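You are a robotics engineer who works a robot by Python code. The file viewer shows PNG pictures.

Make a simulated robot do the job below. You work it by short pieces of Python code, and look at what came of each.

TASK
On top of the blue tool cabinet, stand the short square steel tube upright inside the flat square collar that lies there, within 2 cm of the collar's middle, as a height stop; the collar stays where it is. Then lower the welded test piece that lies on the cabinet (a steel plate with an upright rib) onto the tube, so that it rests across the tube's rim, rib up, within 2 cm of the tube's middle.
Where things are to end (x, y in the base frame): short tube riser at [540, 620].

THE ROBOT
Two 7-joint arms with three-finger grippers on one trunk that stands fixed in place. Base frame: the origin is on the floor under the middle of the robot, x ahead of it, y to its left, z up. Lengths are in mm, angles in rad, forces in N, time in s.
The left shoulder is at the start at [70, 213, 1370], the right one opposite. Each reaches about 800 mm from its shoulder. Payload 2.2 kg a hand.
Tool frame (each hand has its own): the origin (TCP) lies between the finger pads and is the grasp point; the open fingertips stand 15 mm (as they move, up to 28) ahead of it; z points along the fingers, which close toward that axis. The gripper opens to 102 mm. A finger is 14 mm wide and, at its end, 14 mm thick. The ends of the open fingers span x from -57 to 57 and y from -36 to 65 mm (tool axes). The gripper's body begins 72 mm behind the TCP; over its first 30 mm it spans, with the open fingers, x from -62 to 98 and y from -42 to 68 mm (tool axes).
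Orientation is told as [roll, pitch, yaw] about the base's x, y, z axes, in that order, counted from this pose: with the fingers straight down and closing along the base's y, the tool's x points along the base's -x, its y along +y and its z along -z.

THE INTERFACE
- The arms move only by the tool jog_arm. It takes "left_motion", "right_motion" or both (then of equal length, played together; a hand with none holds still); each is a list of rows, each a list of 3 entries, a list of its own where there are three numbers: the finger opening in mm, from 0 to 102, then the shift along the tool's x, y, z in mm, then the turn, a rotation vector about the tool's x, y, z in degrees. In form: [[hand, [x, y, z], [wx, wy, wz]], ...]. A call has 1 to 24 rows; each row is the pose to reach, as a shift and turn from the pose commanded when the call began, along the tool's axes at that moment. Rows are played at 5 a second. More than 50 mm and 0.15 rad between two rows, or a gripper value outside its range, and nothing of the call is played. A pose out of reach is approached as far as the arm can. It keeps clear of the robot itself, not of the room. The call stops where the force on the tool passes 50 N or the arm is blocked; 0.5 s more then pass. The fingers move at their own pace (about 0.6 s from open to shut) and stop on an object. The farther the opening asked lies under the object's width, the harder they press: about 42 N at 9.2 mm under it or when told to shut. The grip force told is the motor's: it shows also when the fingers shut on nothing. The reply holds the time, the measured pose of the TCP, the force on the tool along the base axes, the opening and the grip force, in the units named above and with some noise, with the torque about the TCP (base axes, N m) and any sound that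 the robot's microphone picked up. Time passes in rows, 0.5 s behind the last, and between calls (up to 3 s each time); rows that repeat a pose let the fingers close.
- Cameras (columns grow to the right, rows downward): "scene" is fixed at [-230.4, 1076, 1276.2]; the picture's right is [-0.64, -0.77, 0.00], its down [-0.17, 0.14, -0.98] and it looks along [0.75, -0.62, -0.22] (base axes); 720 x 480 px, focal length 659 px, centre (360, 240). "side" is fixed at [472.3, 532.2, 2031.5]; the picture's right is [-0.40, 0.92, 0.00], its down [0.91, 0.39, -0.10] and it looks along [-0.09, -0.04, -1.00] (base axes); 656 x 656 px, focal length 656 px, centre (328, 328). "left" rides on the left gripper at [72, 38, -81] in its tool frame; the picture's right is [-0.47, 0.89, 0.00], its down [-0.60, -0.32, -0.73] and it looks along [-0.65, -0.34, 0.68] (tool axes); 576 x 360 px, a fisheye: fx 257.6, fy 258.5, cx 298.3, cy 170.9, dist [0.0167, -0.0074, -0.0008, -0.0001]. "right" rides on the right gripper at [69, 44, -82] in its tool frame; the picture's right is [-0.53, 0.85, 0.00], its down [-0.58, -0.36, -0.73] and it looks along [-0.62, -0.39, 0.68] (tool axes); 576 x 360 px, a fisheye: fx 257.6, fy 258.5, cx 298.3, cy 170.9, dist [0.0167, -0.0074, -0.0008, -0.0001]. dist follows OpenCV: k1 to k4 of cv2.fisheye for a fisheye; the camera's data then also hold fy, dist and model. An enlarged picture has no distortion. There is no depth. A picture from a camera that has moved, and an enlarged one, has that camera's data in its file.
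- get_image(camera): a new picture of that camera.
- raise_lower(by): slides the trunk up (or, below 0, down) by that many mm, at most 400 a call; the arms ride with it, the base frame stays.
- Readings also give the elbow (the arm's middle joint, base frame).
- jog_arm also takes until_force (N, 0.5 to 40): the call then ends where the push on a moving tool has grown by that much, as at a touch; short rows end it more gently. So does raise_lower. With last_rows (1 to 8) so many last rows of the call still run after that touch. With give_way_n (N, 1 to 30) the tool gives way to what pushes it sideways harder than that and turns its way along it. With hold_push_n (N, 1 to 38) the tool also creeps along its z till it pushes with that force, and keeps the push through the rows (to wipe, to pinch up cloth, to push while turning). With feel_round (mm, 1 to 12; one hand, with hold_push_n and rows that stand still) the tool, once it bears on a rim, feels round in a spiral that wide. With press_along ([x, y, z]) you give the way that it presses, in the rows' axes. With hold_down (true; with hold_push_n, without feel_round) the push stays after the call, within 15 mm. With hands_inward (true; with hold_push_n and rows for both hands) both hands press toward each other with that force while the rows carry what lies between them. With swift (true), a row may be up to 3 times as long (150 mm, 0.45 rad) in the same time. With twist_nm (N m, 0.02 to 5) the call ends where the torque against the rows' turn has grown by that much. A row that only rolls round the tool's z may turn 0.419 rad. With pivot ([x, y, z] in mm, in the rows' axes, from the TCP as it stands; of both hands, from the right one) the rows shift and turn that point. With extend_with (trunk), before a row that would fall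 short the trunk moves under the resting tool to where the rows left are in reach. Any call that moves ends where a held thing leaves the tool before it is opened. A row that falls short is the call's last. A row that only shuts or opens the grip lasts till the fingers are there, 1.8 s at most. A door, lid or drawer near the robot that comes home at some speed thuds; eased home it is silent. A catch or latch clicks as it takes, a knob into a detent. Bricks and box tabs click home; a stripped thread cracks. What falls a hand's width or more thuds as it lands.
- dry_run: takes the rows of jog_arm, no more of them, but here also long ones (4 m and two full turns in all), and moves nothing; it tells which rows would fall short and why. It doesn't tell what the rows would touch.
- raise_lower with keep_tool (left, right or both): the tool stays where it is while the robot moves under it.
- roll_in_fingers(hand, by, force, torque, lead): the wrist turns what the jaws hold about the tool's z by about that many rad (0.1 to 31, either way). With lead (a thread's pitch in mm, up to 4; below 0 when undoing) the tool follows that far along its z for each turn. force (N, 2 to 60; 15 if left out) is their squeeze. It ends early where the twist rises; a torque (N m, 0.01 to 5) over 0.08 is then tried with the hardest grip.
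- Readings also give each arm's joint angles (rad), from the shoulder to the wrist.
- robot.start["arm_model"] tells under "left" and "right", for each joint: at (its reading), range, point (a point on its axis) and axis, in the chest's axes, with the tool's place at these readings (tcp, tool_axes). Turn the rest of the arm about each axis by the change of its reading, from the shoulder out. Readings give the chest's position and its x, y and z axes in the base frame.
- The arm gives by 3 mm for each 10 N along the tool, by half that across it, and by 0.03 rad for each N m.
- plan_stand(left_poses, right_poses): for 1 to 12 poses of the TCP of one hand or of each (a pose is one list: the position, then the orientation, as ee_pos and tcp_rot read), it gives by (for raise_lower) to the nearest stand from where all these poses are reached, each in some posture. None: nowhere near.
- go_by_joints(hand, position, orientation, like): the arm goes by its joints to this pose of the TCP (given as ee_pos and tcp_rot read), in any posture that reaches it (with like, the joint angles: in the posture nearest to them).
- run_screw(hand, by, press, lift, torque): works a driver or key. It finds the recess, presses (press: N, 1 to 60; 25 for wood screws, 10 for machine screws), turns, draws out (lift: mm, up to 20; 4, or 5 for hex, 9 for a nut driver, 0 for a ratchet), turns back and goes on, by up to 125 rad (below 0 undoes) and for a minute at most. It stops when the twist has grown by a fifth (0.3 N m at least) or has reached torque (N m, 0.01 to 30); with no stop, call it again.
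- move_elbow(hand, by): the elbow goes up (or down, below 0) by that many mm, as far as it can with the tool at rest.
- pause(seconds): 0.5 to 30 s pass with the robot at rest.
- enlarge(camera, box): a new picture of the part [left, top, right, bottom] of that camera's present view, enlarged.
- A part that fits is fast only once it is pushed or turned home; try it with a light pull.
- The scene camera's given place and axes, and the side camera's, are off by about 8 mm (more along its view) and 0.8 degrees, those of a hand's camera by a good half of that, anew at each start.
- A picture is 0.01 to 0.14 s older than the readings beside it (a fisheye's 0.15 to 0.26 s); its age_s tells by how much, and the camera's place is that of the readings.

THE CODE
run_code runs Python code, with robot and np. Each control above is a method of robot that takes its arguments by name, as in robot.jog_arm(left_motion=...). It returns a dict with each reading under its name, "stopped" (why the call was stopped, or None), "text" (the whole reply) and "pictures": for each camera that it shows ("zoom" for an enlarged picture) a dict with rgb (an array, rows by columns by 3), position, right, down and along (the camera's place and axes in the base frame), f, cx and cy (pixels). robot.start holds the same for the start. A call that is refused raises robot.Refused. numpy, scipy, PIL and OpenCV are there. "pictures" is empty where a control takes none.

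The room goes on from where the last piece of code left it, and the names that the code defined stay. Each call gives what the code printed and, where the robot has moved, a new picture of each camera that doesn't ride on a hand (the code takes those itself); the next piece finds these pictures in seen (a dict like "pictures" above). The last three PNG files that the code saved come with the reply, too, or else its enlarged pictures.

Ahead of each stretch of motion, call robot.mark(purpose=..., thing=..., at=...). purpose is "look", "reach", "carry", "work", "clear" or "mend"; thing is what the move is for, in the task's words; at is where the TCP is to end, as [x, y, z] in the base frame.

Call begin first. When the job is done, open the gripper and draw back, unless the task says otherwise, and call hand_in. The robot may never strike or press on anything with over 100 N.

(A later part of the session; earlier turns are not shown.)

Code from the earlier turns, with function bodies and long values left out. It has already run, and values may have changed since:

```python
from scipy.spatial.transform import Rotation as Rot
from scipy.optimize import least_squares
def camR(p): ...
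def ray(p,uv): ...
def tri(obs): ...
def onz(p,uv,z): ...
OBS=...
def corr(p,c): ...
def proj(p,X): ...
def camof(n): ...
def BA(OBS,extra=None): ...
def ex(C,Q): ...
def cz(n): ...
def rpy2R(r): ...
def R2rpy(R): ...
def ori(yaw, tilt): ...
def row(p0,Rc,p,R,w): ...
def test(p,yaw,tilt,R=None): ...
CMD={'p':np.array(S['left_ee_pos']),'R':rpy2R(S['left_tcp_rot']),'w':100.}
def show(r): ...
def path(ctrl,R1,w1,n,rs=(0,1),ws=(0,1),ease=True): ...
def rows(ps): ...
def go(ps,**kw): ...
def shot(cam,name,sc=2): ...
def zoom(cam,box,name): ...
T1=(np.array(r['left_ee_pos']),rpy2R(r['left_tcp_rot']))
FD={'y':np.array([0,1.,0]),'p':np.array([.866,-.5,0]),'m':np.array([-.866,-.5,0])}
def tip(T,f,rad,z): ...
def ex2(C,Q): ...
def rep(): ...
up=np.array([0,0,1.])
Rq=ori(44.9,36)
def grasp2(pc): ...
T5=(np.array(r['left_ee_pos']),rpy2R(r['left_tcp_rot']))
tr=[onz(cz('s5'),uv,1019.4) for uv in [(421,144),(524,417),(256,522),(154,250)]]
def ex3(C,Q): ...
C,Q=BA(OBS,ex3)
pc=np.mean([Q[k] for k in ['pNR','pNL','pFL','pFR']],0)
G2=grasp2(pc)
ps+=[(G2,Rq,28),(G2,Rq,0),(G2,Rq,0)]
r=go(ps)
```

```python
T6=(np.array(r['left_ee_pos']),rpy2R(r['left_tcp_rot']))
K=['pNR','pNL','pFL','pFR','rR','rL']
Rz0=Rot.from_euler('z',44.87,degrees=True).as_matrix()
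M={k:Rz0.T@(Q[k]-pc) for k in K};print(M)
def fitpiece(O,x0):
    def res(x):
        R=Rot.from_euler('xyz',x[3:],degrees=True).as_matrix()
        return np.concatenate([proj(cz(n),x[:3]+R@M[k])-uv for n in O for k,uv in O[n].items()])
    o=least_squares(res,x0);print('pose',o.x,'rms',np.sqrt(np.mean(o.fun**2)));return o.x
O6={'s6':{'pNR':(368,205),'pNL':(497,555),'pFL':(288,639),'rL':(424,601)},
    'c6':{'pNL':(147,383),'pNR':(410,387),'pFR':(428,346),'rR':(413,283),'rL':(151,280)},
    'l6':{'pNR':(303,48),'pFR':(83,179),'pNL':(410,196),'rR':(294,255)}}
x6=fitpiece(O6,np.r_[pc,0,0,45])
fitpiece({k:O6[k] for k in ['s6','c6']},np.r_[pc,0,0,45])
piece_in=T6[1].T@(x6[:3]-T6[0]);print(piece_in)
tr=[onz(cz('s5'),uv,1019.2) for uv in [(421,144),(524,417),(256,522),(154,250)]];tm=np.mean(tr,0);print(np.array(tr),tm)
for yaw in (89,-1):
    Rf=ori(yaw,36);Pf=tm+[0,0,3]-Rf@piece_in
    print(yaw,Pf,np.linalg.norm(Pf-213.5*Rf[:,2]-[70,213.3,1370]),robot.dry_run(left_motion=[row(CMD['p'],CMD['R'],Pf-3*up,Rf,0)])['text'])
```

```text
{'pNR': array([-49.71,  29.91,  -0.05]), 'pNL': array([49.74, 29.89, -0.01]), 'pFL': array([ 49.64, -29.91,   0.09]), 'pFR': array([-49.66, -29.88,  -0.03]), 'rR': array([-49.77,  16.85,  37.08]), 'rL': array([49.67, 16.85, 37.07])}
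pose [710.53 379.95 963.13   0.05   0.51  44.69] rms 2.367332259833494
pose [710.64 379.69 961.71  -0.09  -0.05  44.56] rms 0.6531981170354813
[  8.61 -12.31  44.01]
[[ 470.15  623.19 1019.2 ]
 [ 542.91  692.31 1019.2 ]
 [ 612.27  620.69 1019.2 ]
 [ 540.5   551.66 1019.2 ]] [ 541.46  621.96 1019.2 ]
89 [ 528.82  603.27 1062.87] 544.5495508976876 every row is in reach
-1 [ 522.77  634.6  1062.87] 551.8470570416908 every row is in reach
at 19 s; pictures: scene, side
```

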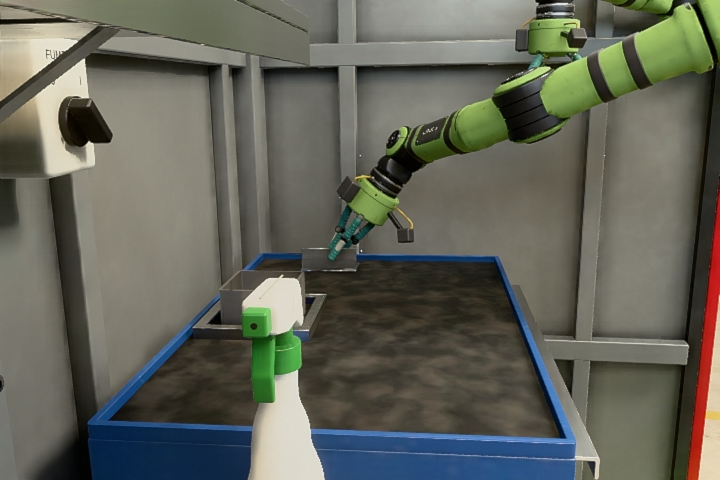

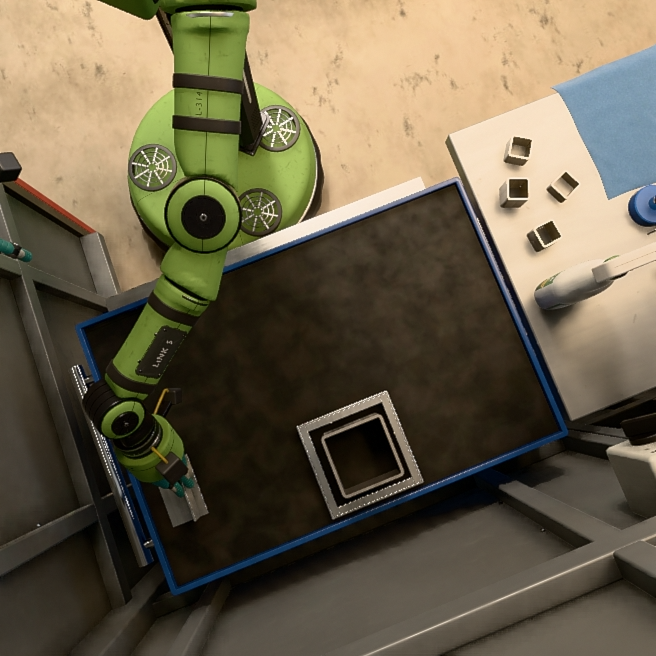

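```python
Rf=ori(89.2,36);Pf=tm+[0,0,3.7]-Rf@piece_in
robot.mark(purpose='carry',thing='welded test piece',at=Pf.round().tolist())
ps=path([G2+115*up+[-8,0,0],Pf+62*up+[14,-20,0],Pf+28*up],Rf,0,18,rs=(.15,.93))
for p,R,w in ps:
    c=p+R@piece_in
    if np.linalg.norm(c[:2]-tm[:2])<150: assert c[2]>1045,c
r=go(ps)
T7=(np.array(r['left_ee_pos']),rpy2R(r['left_tcp_rot']))
zoom('left',[150,40,420,290],'l7');zoom('scene',[195,205,345,305],'c7');zoom('side',[285,380,435,530],'s7');
```

```text
stopped stopped in row 11 (left hand): the held thing left the tool; the commanded pose is now the measured one
clock 22.0
left_ee_pos [595.9, 504.3, 1121.2]
left_tcp_rot [-0.005, -0.628, 1.271]
left_contact_force [-0.3, -0.6, -0.1]
left_wrist_torque [-0.01, 0.02, -0.02]
left_width 0.0
left_finger_force 41.8
left_joint angles [1.211, 0.84, -1.18, 1.117, 0.677, -1.524, 1.515]
left_elbow [281.3, 420.6, 1302.6]
right_ee_pos [466.8, 74.6, 1258.4]
right_elbow [365.9, -182.2, 1428.6]
right_contact_force [0.0, -0.5, -0.8]
chest position [-1.1, 0.3, 1369.9]
>> left joints allow a turn about the tool's z of: [4.712, -2.443]
>> stopped in row 11 (left hand): the held thing left the tool; the commanded pose is now the measured one
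at 22 s; pictures: scene, side, l7.png, c7.png, s7.png
```

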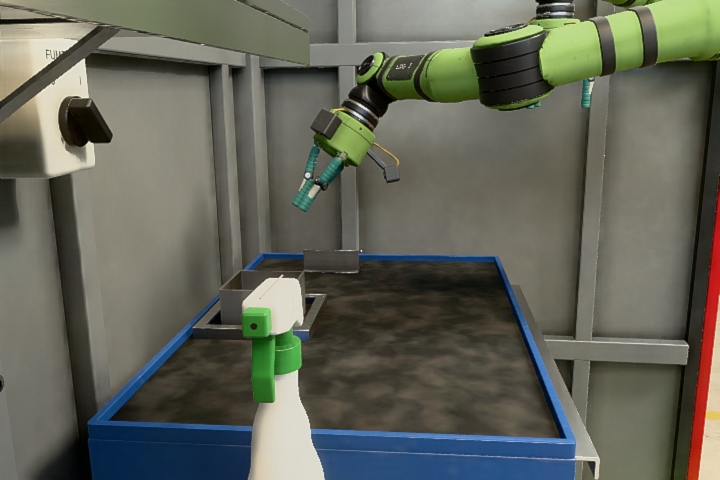

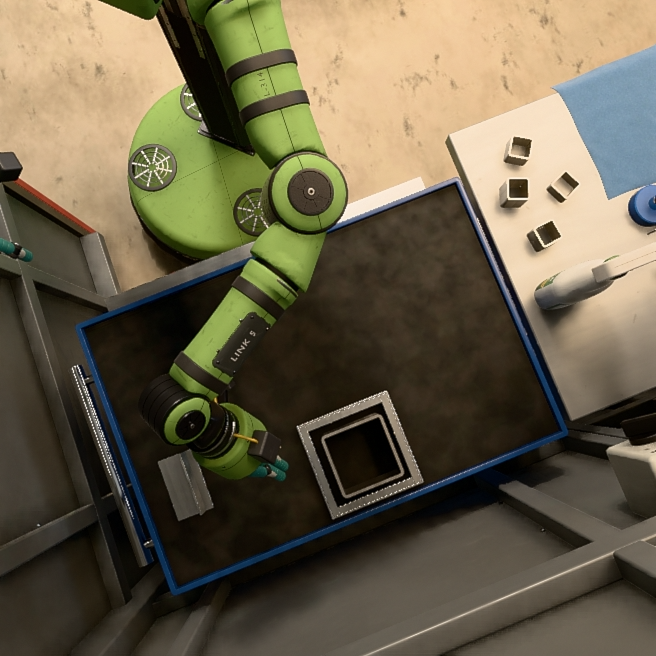

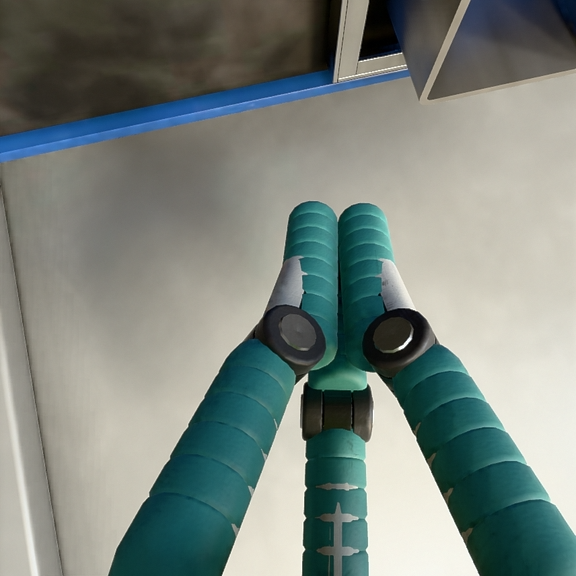

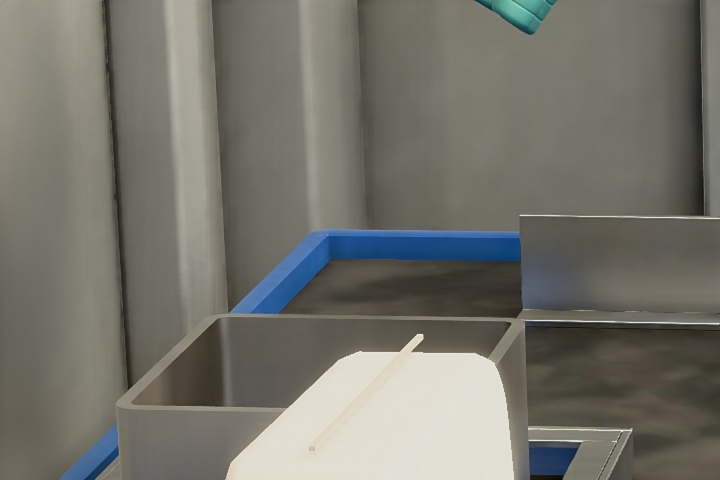

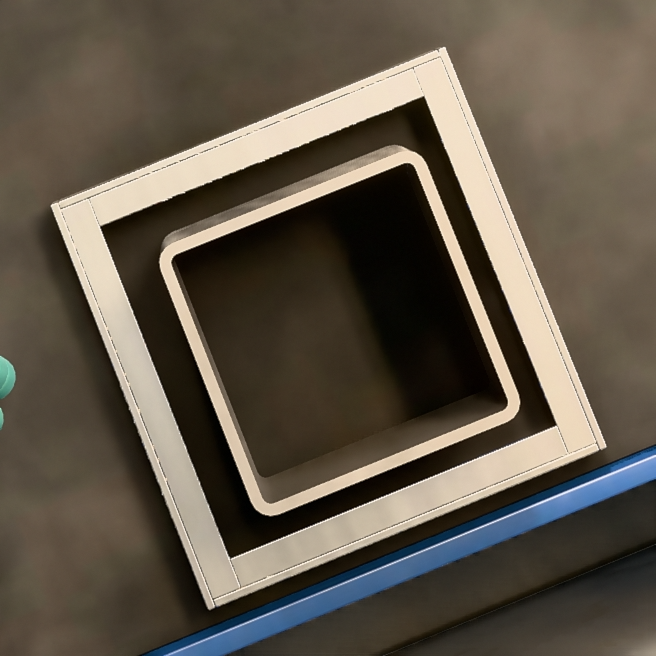

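```python
print(r['text'])
for p,R,w in ps[:11]: print(p, p+R@piece_in, np.degrees(R2rpy(R)[2]).round(1))
zoom('side',[125,420,235,530],'s8');zoom('scene',[270,230,390,300],'c8');zoom('right',[475,30,545,90],'r8');
```

```text
clock: 22.0
left_ee_pos: [595.9, 504.3, 1121.2]
left_tcp_rot: [-0.005, -0.628, 1.271]
left_contact_force: [-0.3, -0.6, -0.1]
left_wrist_torque: [-0.01, 0.02, -0.02]
left_width: 0.0
left_finger_force: 41.8
left_joint angles: [1.211, 0.84, -1.18, 1.117, 0.677, -1.524, 1.515]
left_elbow: [281.3, 420.6, 1302.6]
right_ee_pos: [466.8, 74.6, 1258.4]
right_tcp_rot: [-0.001, 0.002, -0.001]
right_contact_force: [0.0, -0.5, -0.8]
right_wrist_torque: [-0.01, -0.01, -0.02]
right_width: 99.6
right_finger_force: 0.1
right_joint angles: [1.759, -0.005, -1.482, 1.276, -1.415, 1.709, -1.84]
right_elbow: [365.9, -182.2, 1428.6]
left joints allow a turn about the tool's z of: [4.712, -2.443]
trunk travel left (down, up): [-908.0, 32.0]
chest position: [-1.1, 0.3, 1369.9]
chest axes: [[1.0, 0.0, 0.0003], [0.0, 1.0, -0.0005], [-0.0003, 0.0005, 1.0]]
stopped in row 11 (left hand): the held thing left the tool; the commanded pose is now the measured one
[ 688.69  376.03 1010.35] [710.77 380.65 969.68] 44.9
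[ 687.55  376.6  1021.2 ] [709.63 381.22 980.53] 44.9
[ 685.41  378.3  1035.66] [707.49 382.92 994.99] 44.9
[ 681.65  382.14 1053.05] [ 703.73  386.77 1012.39] 44.9
[ 675.44  389.49 1072.03] [ 697.25  395.28 1031.37] 47.9
[ 666.1   401.63 1090.32] [ 687.47  408.86 1049.65] 51.8
[ 653.68  418.74 1105.21] [ 674.48  427.5  1064.55] 55.9
[ 639.16  439.53 1115.22] [ 659.22  449.85 1074.55] 60.3
[ 623.69  462.25 1120.52] [ 642.88  474.1  1079.85] 64.8
[ 608.12  485.47 1122.17] [ 626.33  498.79 1081.5 ] 69.3
[ 592.95  508.19 1122.23] [ 610.09  522.86 1081.57] 73.6
at 22 s; pictures: s8.png, c8.png, r8.png
```

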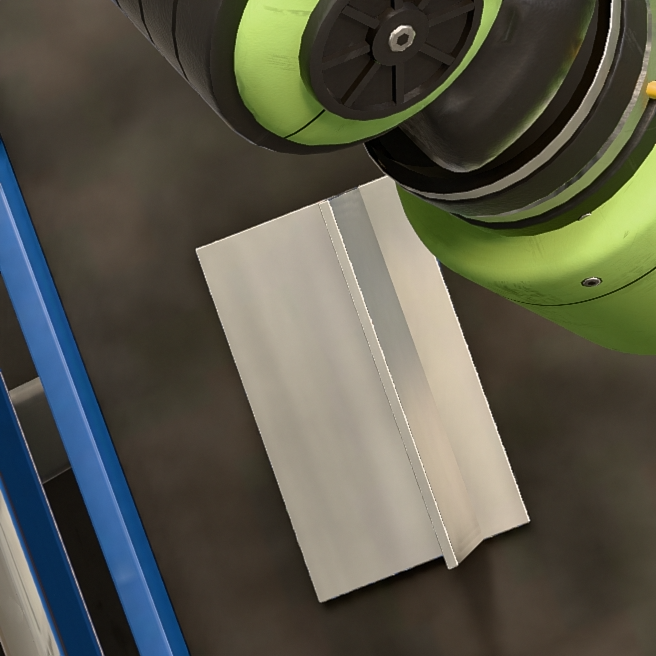

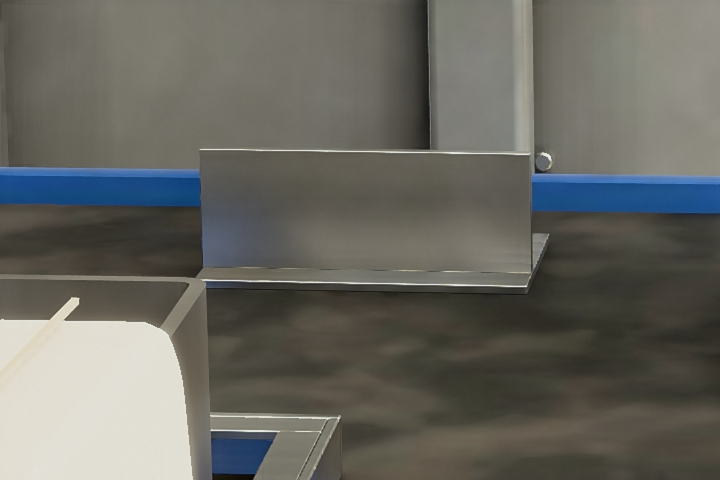

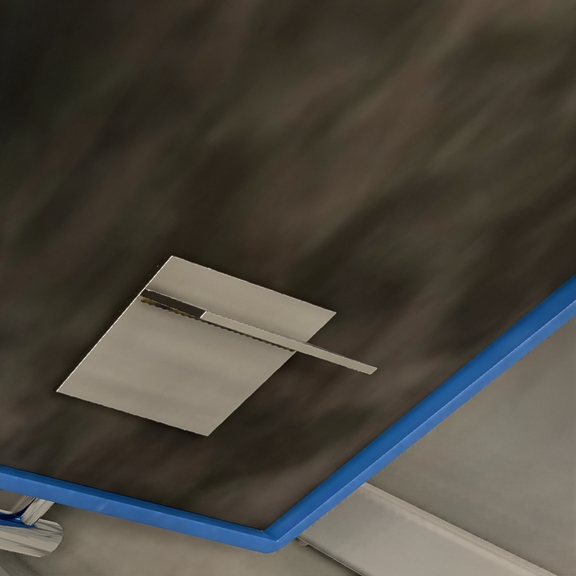

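```python
O8={'s8':{'pFR':(195,249),'pNL':(530,521),'pFL':(320,602),'rL':(458,567),'rR':(329,200)},
    'c8':{'pNR':(528,286),'pFR':(549,234),'rR':(531,153),'rL':(199,150)},
    'r8':{'pNR':(172,256),'pNL':(336,312),'pFL':(207,436),'pFR':(56,391)}}
x8=fitpiece(O8,np.r_[pc,0,0,45])
def grasp3(x,tilt,clear,back):
    R=ori(x[5],tilt);e=np.array([np.cos(np.radians(x[5])),np.sin(np.radians(x[5])),0])
    rib=x[:3]+15.3*R[:,1]
    t=np.radians(tilt);depth=37-clear
    c=rib-back*e+up*(37-depth/2)
    return c-(28.5-depth/2/np.cos(t))*R[:,2]-3*R[:,1],R
for tilt in (30,32,34,36,40):
  for back in (0,5,10):
    g,R=grasp3(x8,tilt,13.5,back)
    print(tilt,back,g,np.linalg.norm(g-213.5*R[:,2]-[70,213.3,1370]).round(1),robot.dry_run(left_motion=[row(CMD['p'],CMD['R'],g,R,20)])['text'][:110])
```

```text
pose [698.38 384.14 961.5   -0.19   0.06  44.03] rms 0.8527706673289698
30 0 [684.46 387.79 999.68] 577.6 every row is in reach
30 5 [680.87 384.32 999.68] 573.6 every row is in reach
30 10 [677.27 380.84 999.68] 569.7 every row is in reach
32 0 [684.25 387.59 999.16] 573.7 every row is in reach
32 5 [680.66 384.11 999.16] 569.8 every row is in reach
32 10 [677.06 380.64 999.16] 565.9 every row is in reach
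34 0 [684.07 387.41 998.62] 570.2 every row is in reach
34 5 [680.47 383.94 998.62] 566.3 every row is in reach
34 10 [676.88 380.46 998.62] 562.5 every row is in reach
36 0 [683.92 387.27 998.05] 567.0 every row is in reach
36 5 [680.33 383.8  998.05] 563.1 every row is in reach
36 10 [676.73 380.32 998.05] 559.3 every row is in reach
40 0 [683.75 387.1  996.83] 561.6 every row is in reach
40 5 [680.15 383.63 996.83] 557.8 every row is in reach
40 10 [676.56 380.15 996.83] 554.1 every row is in reach
at 22 s; pictures: scene, side
```

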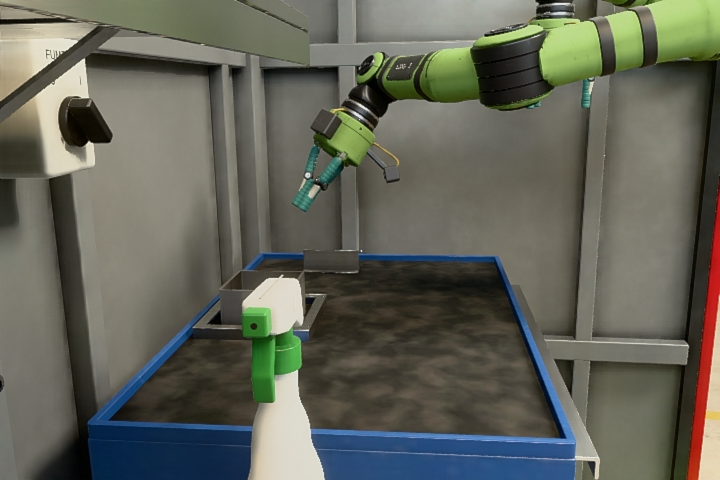

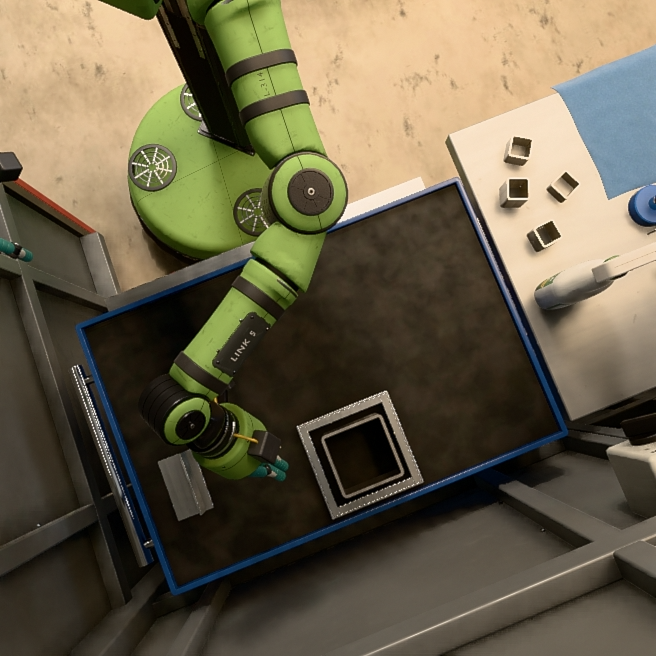

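```python
G3,R3=grasp3(x8,32,13.5,3);G3=G3-0.6*R3[:,1]
robot.mark(purpose='mend',thing='welded test piece',at=G3.round().tolist())
ps=path([G3-125*R3[:,2],G3-60*R3[:,2],G3],R3,23,18,rs=(0,.65),ws=(0,.15))
for p,R,w in ps[-8:]: print(R3.T@(p-G3))
r=go(ps)
zoom('left',[150,40,420,290],'l9');zoom('scene',[270,210,390,290],'c9');zoom('side',[125,420,235,530],'s9');
```

```text
[ -0.     0.   -92.29]
[ -0.     0.   -72.66]
[ -0.     0.   -54.57]
[  0.     0.   -38.44]
[ -0.     0.   -24.66]
[ -0.    -0.   -13.52]
[ 0.    0.   -5.25]
[0. 0. 0.]
stopped None
clock 26.1
left_ee_pos [683.2, 383.8, 999.4]
left_tcp_rot [0.002, -0.564, 0.772]
left_contact_force [-0.5, -1.0, -0.5]
left_wrist_torque [0.0, -0.04, 0.0]
left_width 19.6
left_finger_force 0.0
left_joint angles [1.127, 0.422, -1.213, 0.583, 0.691, -1.019, 1.114]
left_elbow [332.6, 312.4, 1257.5]
right_ee_pos [467.3, 74.1, 1258.3]
right_elbow [364.9, -182.9, 1432.1]
right_contact_force [-0.1, -0.2, -0.5]
chest position [-0.6, 0.4, 1372.0]
>> left joints allow a turn about the tool's z of: [4.189, -2.094]
at 26 s; pictures: scene, side, l9.png, c9.png, s9.png
```

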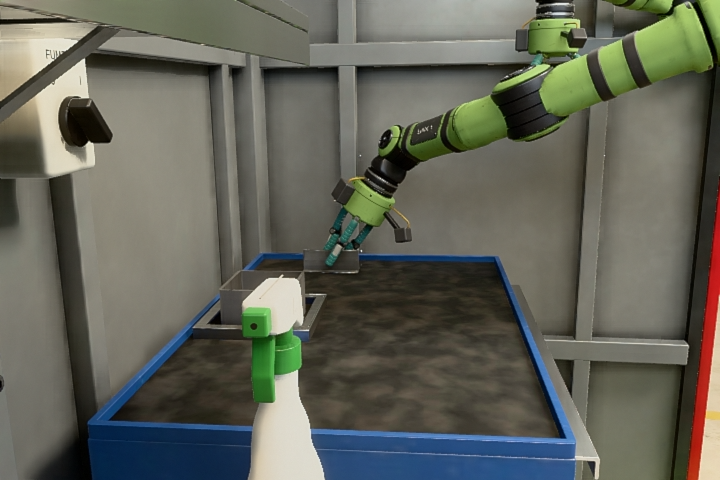

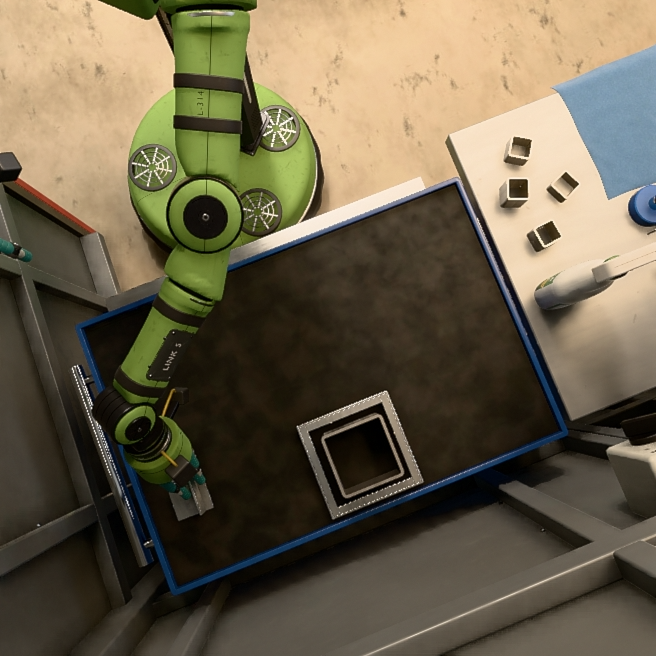

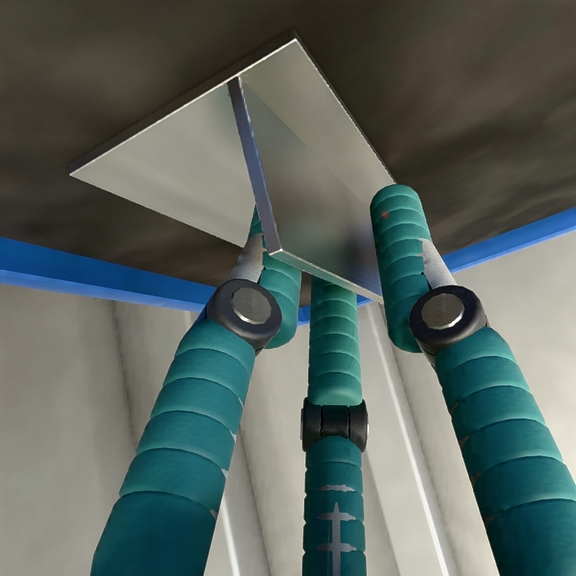

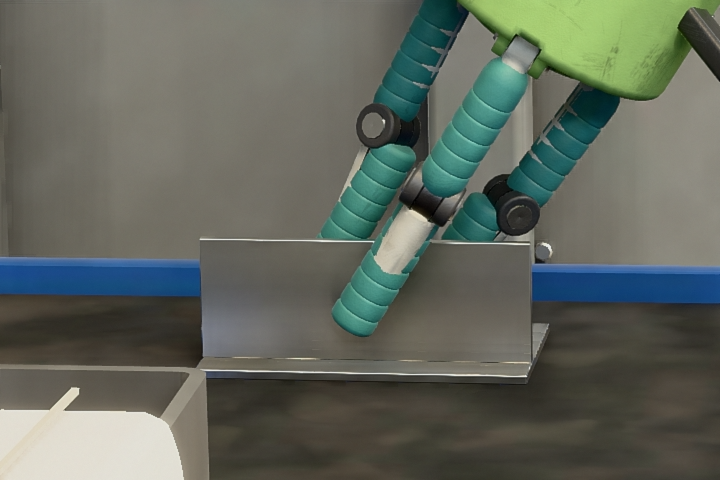

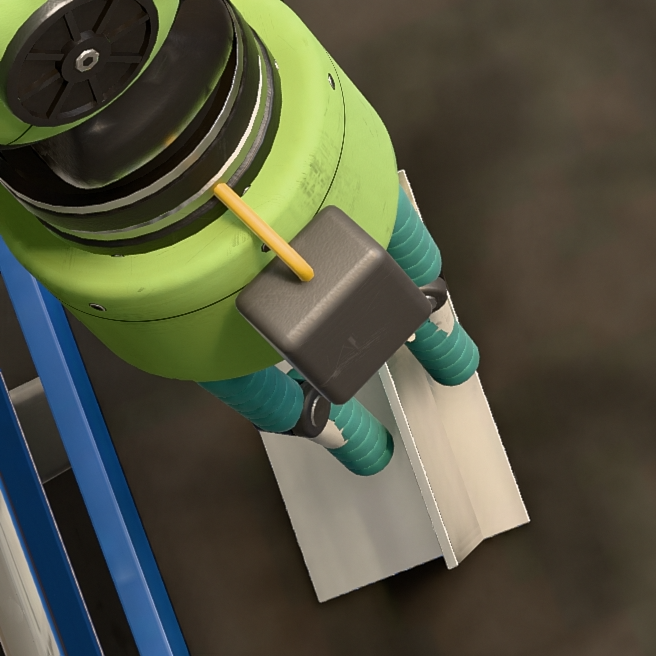

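```python
robot.mark(purpose='mend',thing='welded test piece',at=G3.round().tolist())
G3b=G3-1.0*up
r=go([(G3b,R3,0),(G3b,R3,0)])
T9=(np.array(r['left_ee_pos']),rpy2R(r['left_tcp_rot']))
zoom('left',[150,40,420,290],'l10')
assert 3<r['left_width']<9
robot.mark(purpose='carry',thing='welded test piece',at=(G3b+20*up).round().tolist())
r=go(path([G3b+20*up],R3,0,5))
zoom('left',[150,40,420,290],'l11');zoom('scene',[270,210,390,290],'c11');
```

```text
stopped None
clock 26.8
left_ee_pos [682.8, 384.1, 999.7]
left_tcp_rot [0.002, -0.564, 0.772]
left_contact_force [-1.1, 0.6, 1.9]
left_wrist_torque [-0.01, 0.05, -0.02]
left_width 5.2
left_finger_force 41.9
left_joint angles [1.127, 0.422, -1.213, 0.583, 0.691, -1.019, 1.112]
left_elbow [331.8, 313.1, 1258.0]
right_ee_pos [466.9, 73.9, 1258.4]
right_elbow [365.4, -184.0, 1427.9]
right_contact_force [0.4, -0.3, 0.4]
chest position [-1.1, 0.3, 1372.0]
>> left joints allow a turn about the tool's z of: [4.189, -2.094]
stopped None
clock 28.2
left_ee_pos [681.7, 385.1, 1019.7]
left_tcp_rot [0.005, -0.563, 0.773]
left_contact_force [0.6, -0.1, -1.5]
left_wrist_torque [0.0, 0.04, 0.01]
left_width 5.2
left_finger_force 41.9
left_joint angles [1.14, 0.473, -1.203, 0.688, 0.688, -1.089, 1.129]
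left_elbow [330.4, 326.7, 1264.2]
right_ee_pos [467.7, 74.4, 1258.2]
right_elbow [365.4, -184.0, 1427.9]
right_contact_force [-0.5, -0.4, 0.2]
chest position [-0.2, 0.8, 1372.0]
>> left joints allow a turn about the tool's z of: [4.189, -2.094]
at 28 s; pictures: scene, side, l10.png, l11.png, c11.png
```

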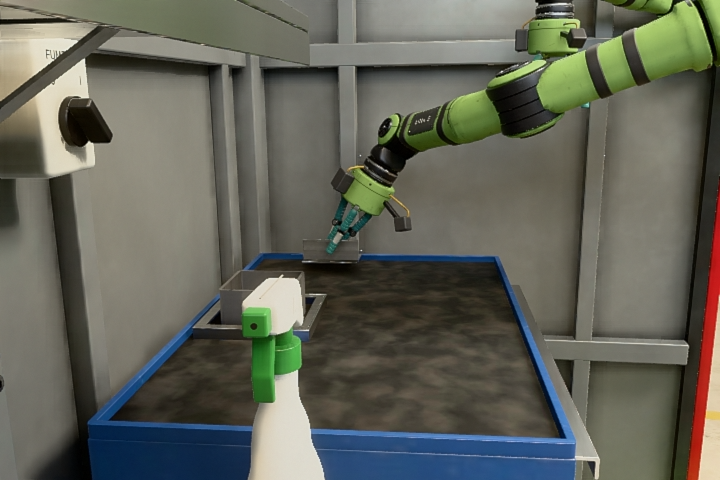

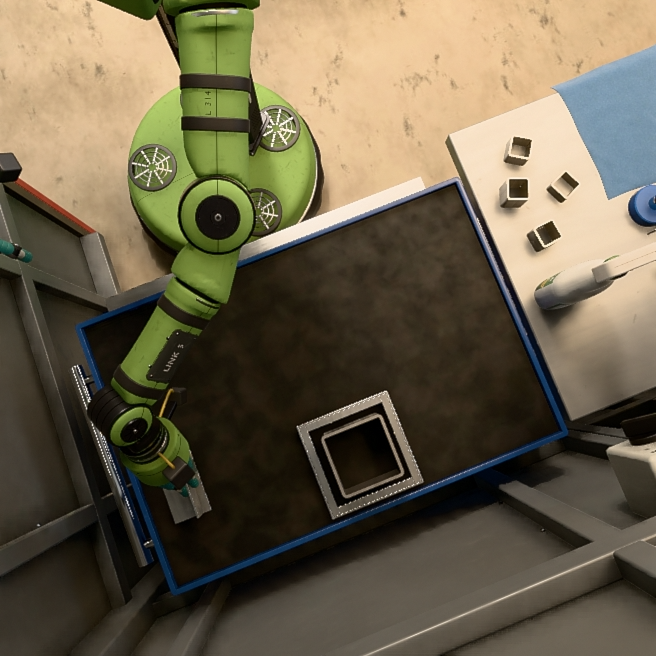

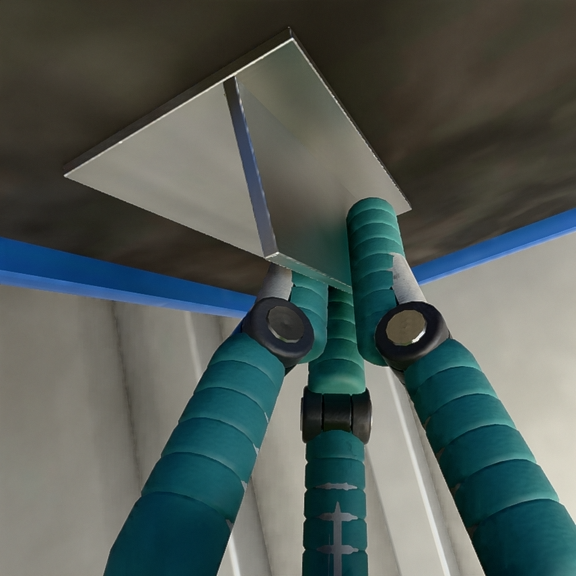

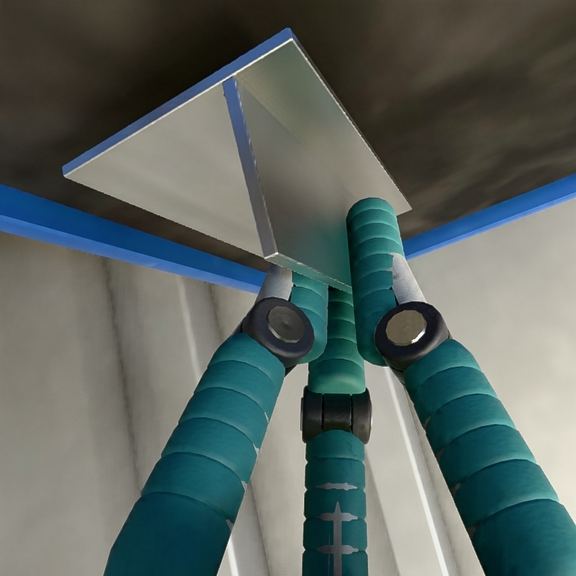

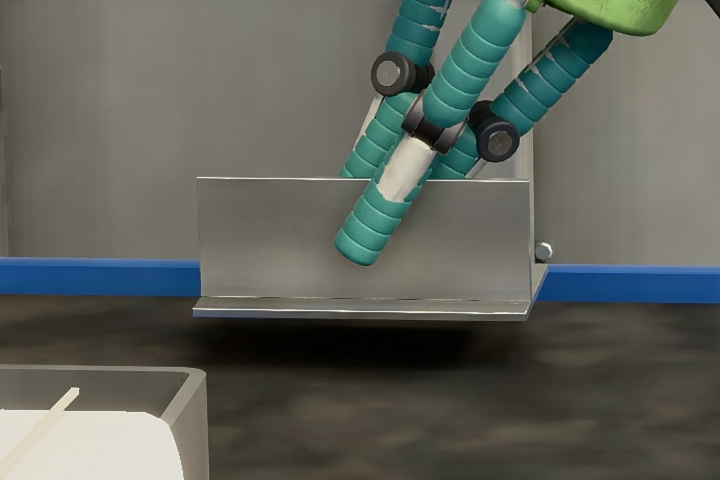

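```python
piece_in=T9[1].T@(x8[:3]-T9[0]);print(piece_in);piece_in[1]=-12.3
Rf=ori(89.0,32);Pf=tm+[0,0,3.0]-Rf@piece_in
print(Pf,robot.dry_run(left_motion=[row(CMD['p'],CMD['R'],Pf-3*up,Rf,0)])['text'])
ps=path([G3b+95*up+[-12,8,0],Pf+38*up+[14,-22,0],Pf+20*up],Rf,0,22,rs=(.08,.93))
for p,R,w in ps:
    c=p+R@piece_in
    if np.linalg.norm(c[:2]-tm[:2])<150: assert c[2]>1041,c
robot.mark(purpose='carry',thing='welded test piece',at=Pf.round().tolist())
r=go(ps)
T12=(np.array(r['left_ee_pos']),rpy2R(r['left_tcp_rot']))
zoom('left',[150,40,420,290],'l12');zoom('scene',[195,205,345,305],'c12');zoom('side',[285,380,435,530],'s12');
```

```text
[ 10.97 -10.92  38.25]
[ 528.97  611.21 1060.45] every row is in reach
stopped None
clock 32.9
left_ee_pos [528.5, 610.3, 1081.4]
left_tcp_rot [0.003, -0.563, 1.553]
left_contact_force [-0.3, 0.1, -1.4]
left_wrist_torque [-0.04, 0.01, 0.0]
left_width 5.2
left_finger_force 42.6
left_joint angles [1.136, 0.939, -1.134, 0.883, 0.763, -1.426, 1.525]
left_elbow [256.1, 444.8, 1295.8]
right_ee_pos [467.6, 74.4, 1258.3]
right_elbow [365.4, -184.0, 1427.9]
right_contact_force [0.5, 0.1, -0.1]
chest position [0.7, 1.4, 1369.9]
>> left joints allow a turn about the tool's z of: [4.538, -1.571]
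at 33 s; pictures: scene, side, l12.png, c12.png, s12.png
```

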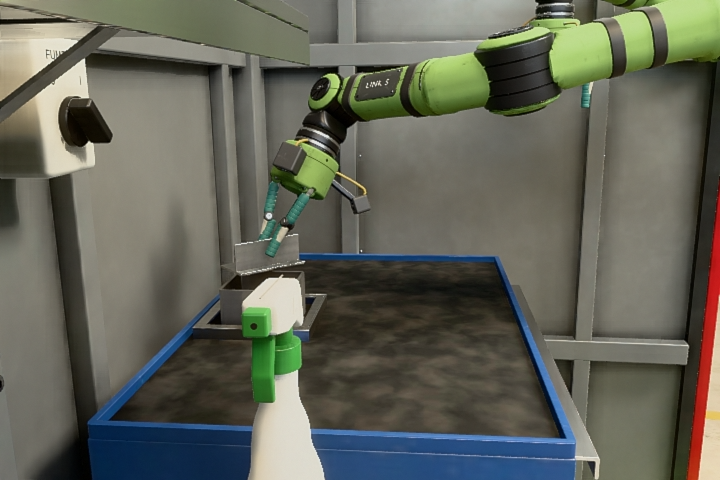

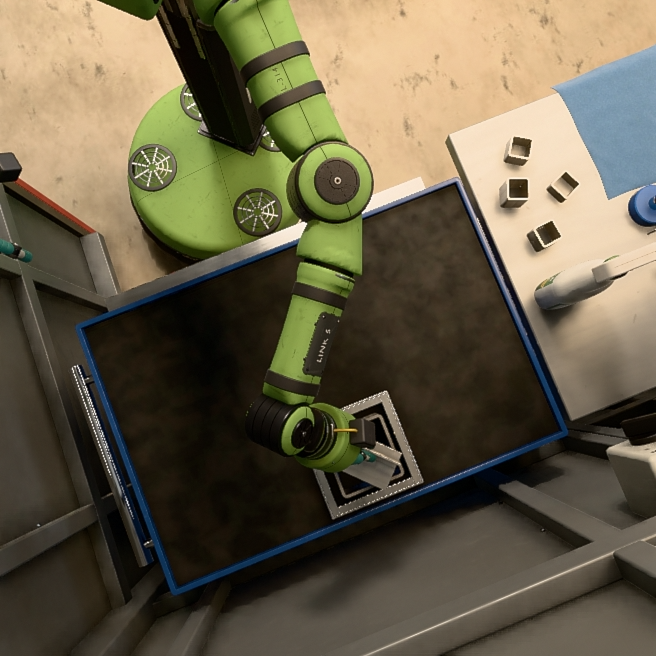

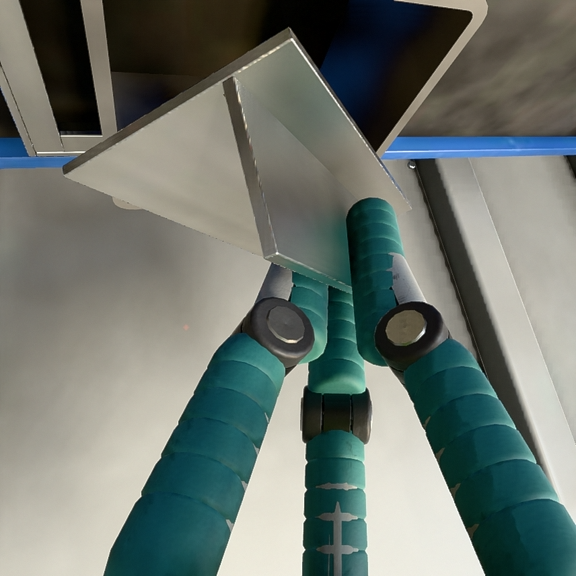

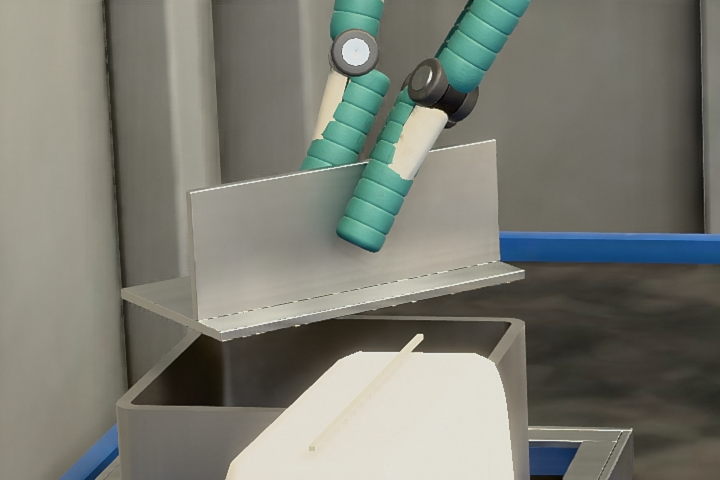

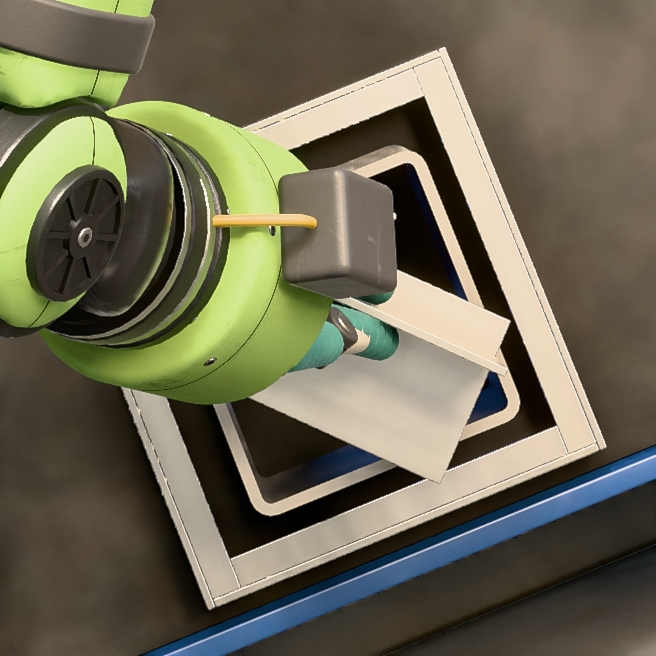

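```python
O12={'s12':{'pNL':(510,321),'pFL':(440,484),'rL':(508,367)},
     'c12':{'pNL':(221,333),'pNR':(525,270),'pFL':(122,289),'rL':(192,192),'rR':(496,140)}}
x12=fitpiece(O12,np.r_[tm+24*up,0,0,89])
for o in [[('s5',(524,417)),('c12',(111,408))],[('s5',(256,522)),('c12',(215,313))],[('s5',(154,250)),('c12',(528,318))]]:
    print(tri([(cz(n),uv) for n,uv in o]))
print(x12[:3]-tm)
```

```text
pose [ 542.11  621.75 1043.74   -0.39    0.06   89.19] rms 0.6991440436764075
(array([ 542.71,  691.95, 1019.48]), [np.float64(0.35303746120891977), np.float64(0.35303746120902874)])
(array([ 612.09,  620.38, 1019.11]), [np.float64(0.3701953863197634), np.float64(0.37019538631951504)])
(array([ 540.7 ,  551.94, 1019.26]), [np.float64(0.35189026982954297), np.float64(0.35189026982943294)])
[ 0.65 -0.21 24.54]
at 33 s; pictures: none, as the robot has not moved
```

```python
Pe=np.array([Pf[0]-0.5,Pf[1],1056.0])
robot.mark(purpose='carry',thing='welded test piece',at=[528,611,1059])
r=go(path([Pe],Rf,0,8),until_force=5)
zoom('left',[150,40,420,290],'l13');zoom('scene',[195,215,345,315],'c13');zoom('side',[285,380,435,530],'s13');
```

```text
stopped stopped in row 8 (left hand): the force on the tool changed by as much as was asked; the commanded pose now lies on the row's line, as far along as the tool got
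clock 35.4
left_ee_pos [528.8, 610.6, 1061.0]
left_tcp_rot [0.003, -0.565, 1.554]
left_contact_force [1.2, 0.5, -0.4]
left_wrist_torque [0.07, 0.04, -0.05]
left_width 5.2
left_finger_force 41.9
left_joint angles [1.1, 0.911, -1.133, 0.834, 0.752, -1.375, 1.532]
left_elbow [256.9, 434.1, 1287.8]
right_ee_pos [467.3, 73.9, 1258.2]
right_elbow [365.4, -184.0, 1427.9]
right_contact_force [-0.1, -0.8, 0.1]
chest position [0.4, 0.9, 1369.9]
>> left joints allow a turn about the tool's z of: [4.538, -1.571]
>> stopped in row 8 (left hand): the force on the tool changed by as much as was asked; the commanded pose now lies on the row's line, as far along as the tool got
at 35 s; pictures: scene, side, l13.png, c13.png, s13.png
```

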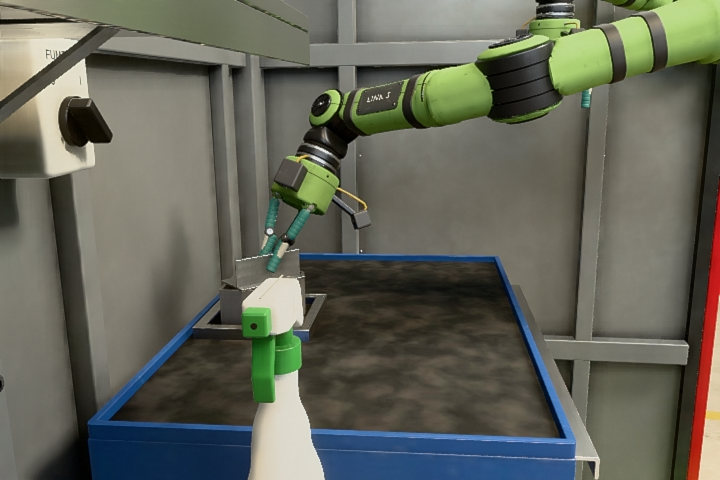

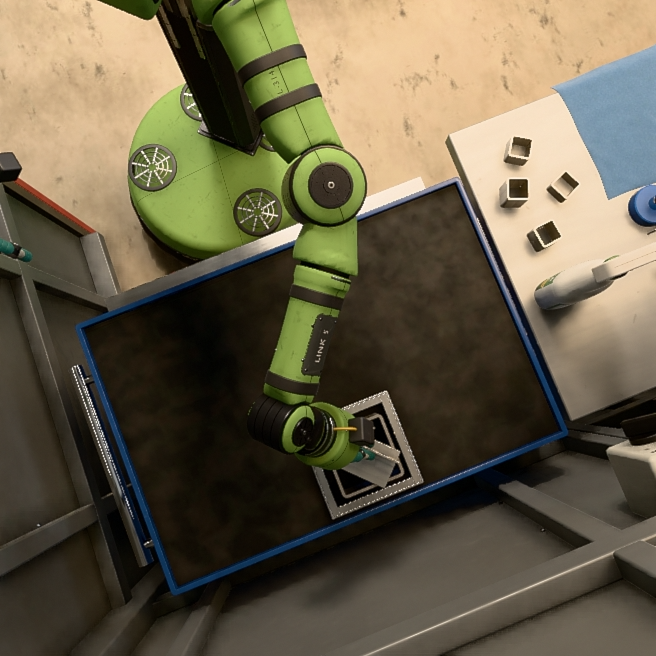

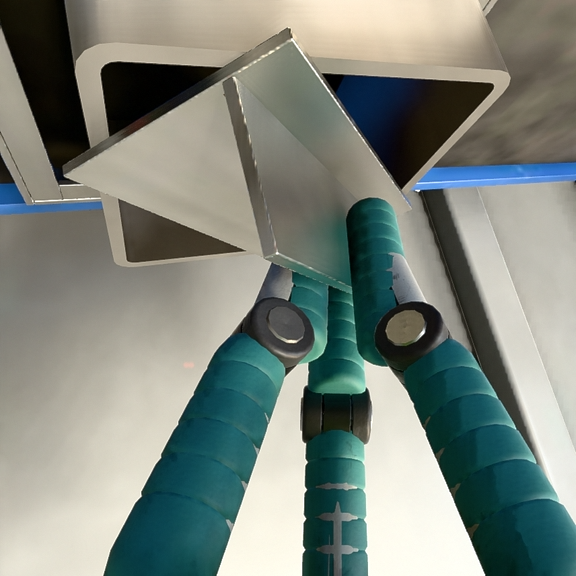

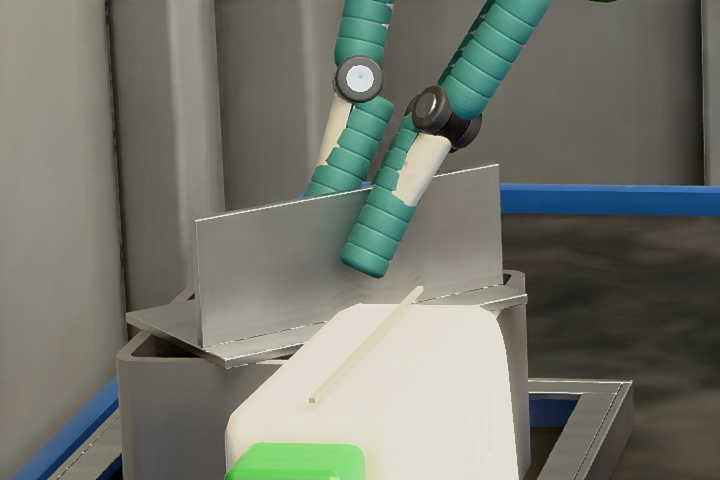

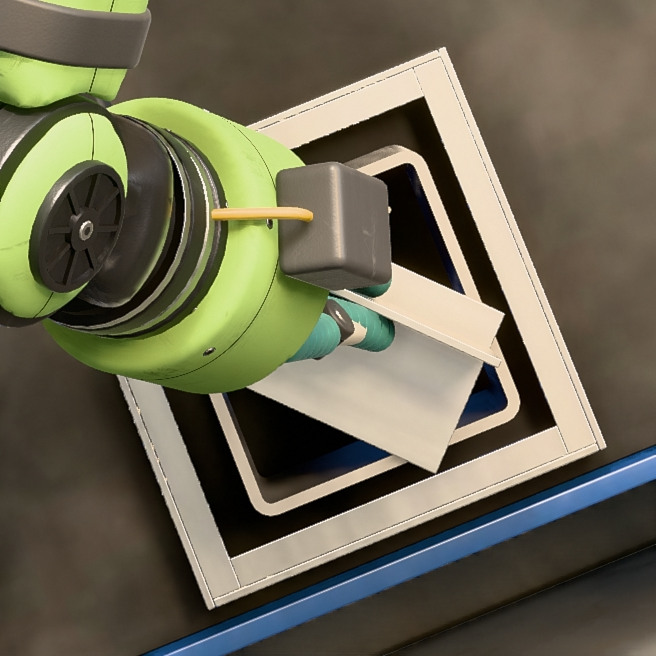

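```python
CMD.update(p=np.array([Pe[0],Pe[1],1060.5]),R=Rf)
P0=CMD['p'].copy()
end=np.array([480,505,1185.])
robot.mark(purpose='clear',thing='welded test piece',at=end.tolist())
r=go([(P0,Rf,22)])
assert r['left_width']>15 and not r['stopped']
r=go(path([P0-50*Rf[:,2],P0-105*Rf[:,2],end],ori(75,25),100,12,rs=(.4,1),ws=(.38,1)))
zoom('scene',[185,225,335,345],'c14');zoom('side',[285,380,435,530],'s14');
```

```text
stopped None
clock 35.9
left_ee_pos [528.7, 610.6, 1061.0]
left_tcp_rot [-0.005, -0.561, 1.558]
left_contact_force [-0.2, 0.4, -0.9]
left_wrist_torque [0.03, -0.03, -0.01]
left_width 20.5
left_finger_force 0.1
left_joint angles [1.098, 0.916, -1.129, 0.841, 0.757, -1.372, 1.536]
left_elbow [256.2, 436.5, 1289.3]
right_ee_pos [467.1, 74.1, 1258.4]
right_elbow [365.4, -184.0, 1427.9]
right_contact_force [-0.1, -0.7, -0.3]
chest position [0.2, 1.1, 1369.9]
>> left joints allow a turn about the tool's z of: [4.538, -1.571]
stopped None
clock 38.9
left_ee_pos [479.6, 504.0, 1183.1]
left_tcp_rot [0.004, -0.439, 1.307]
left_contact_force [-0.5, -0.5, 0.2]
left_wrist_torque [0.0, -0.02, -0.01]
left_width 97.6
left_finger_force 0.2
left_joint angles [1.133, 1.222, -0.984, 1.644, 0.99, -1.78, 1.587]
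left_elbow [191.3, 490.2, 1328.7]
right_ee_pos [467.1, 74.1, 1258.3]
right_elbow [365.4, -184.0, 1427.9]
right_contact_force [0.1, 0.3, 0.3]
chest position [0.2, 1.0, 1369.9]
>> left joints allow a turn about the tool's z of: [4.538, -1.396]
at 39 s; pictures: scene, side, c14.png, s14.png
```

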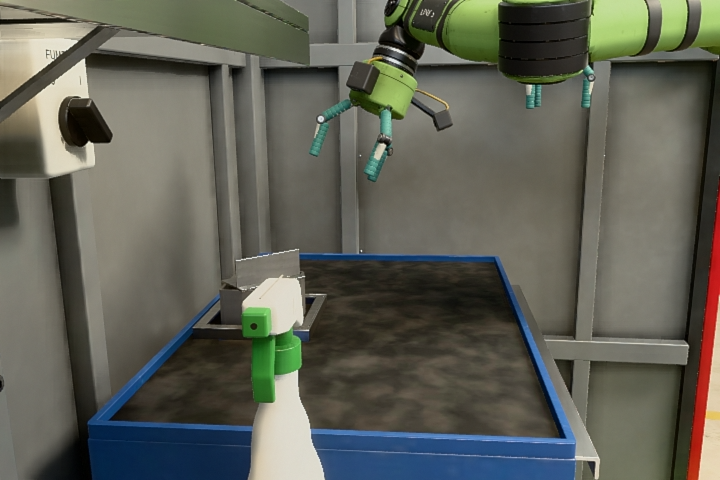

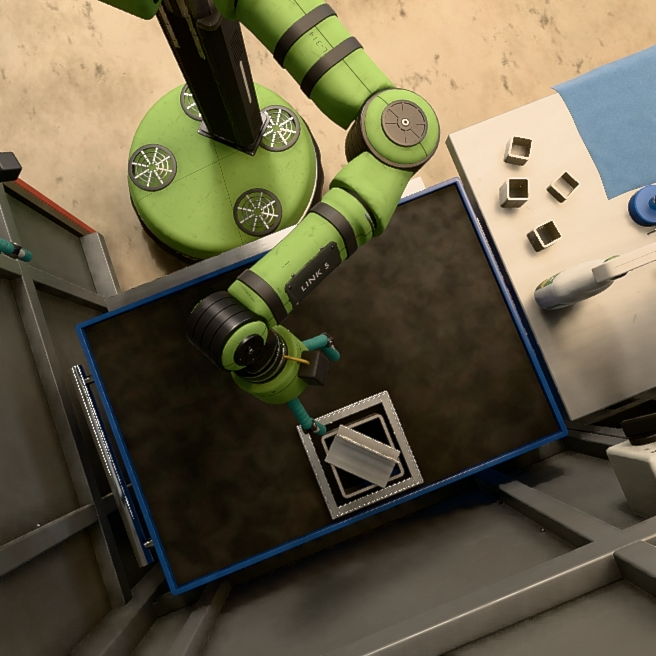

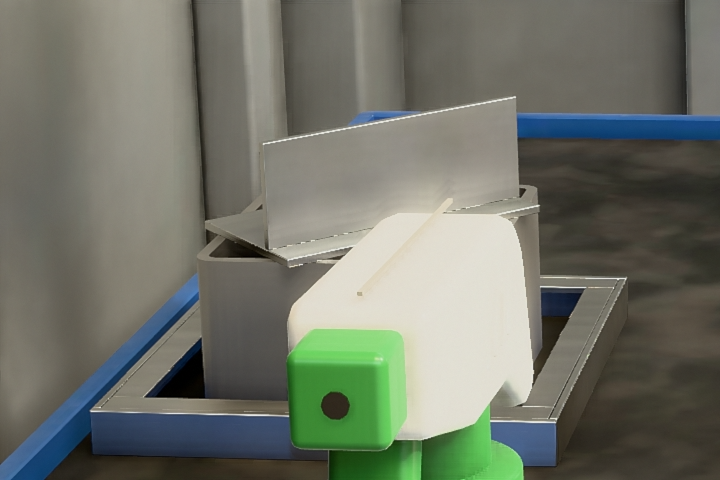

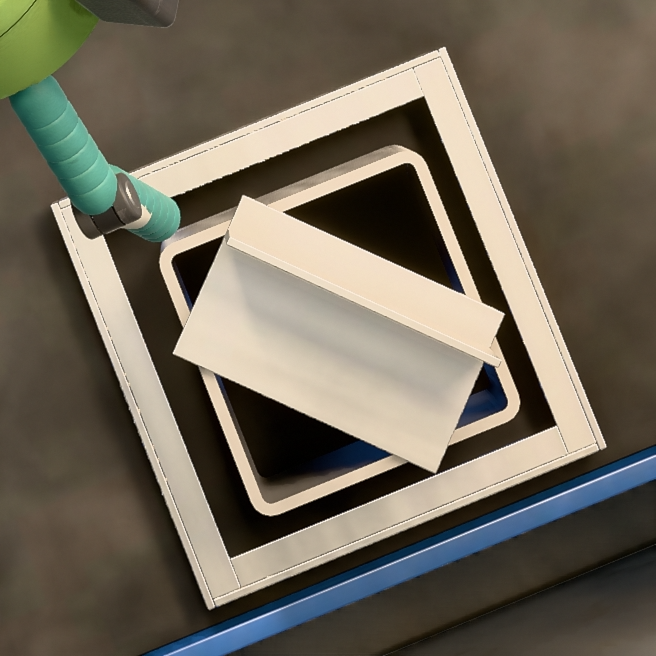

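```python
O14={'s14':{'pNL':(504,314),'pFL':(435,472),'pNR':(243,195),'pFR':(173,353),'rL':(502,360)},
     'c14':{'pNL':(288,262),'pNR':(540,206),'pFL':(205,222),'rL':(265,144),'rR':(516,97)}}
x14=fitpiece(O14,np.r_[tm+3*up,0,0,89])
cm=np.mean([onz(cz('s14'),uv,975.1) for uv in [(444,47),(606,447),(211,610),(51,204)]],0)
print('collar',cm,'tube',tm,'tube-collar',np.linalg.norm((tm-cm)[:2]),'piece-tube',x14[:3]-tm)
```

```text
pose [ 541.46  621.88 1021.89   -0.17   -0.     88.92] rms 0.6725788304574006
collar [544.06 621.32 975.1 ] tube [ 541.46  621.96 1019.2 ] tube-collar 2.6813607238001027 piece-tube [-0.   -0.08  2.69]
at 39 s; pictures: none, as the robot has not moved
```

Request:
hand_in()

```text
Handed in.
```

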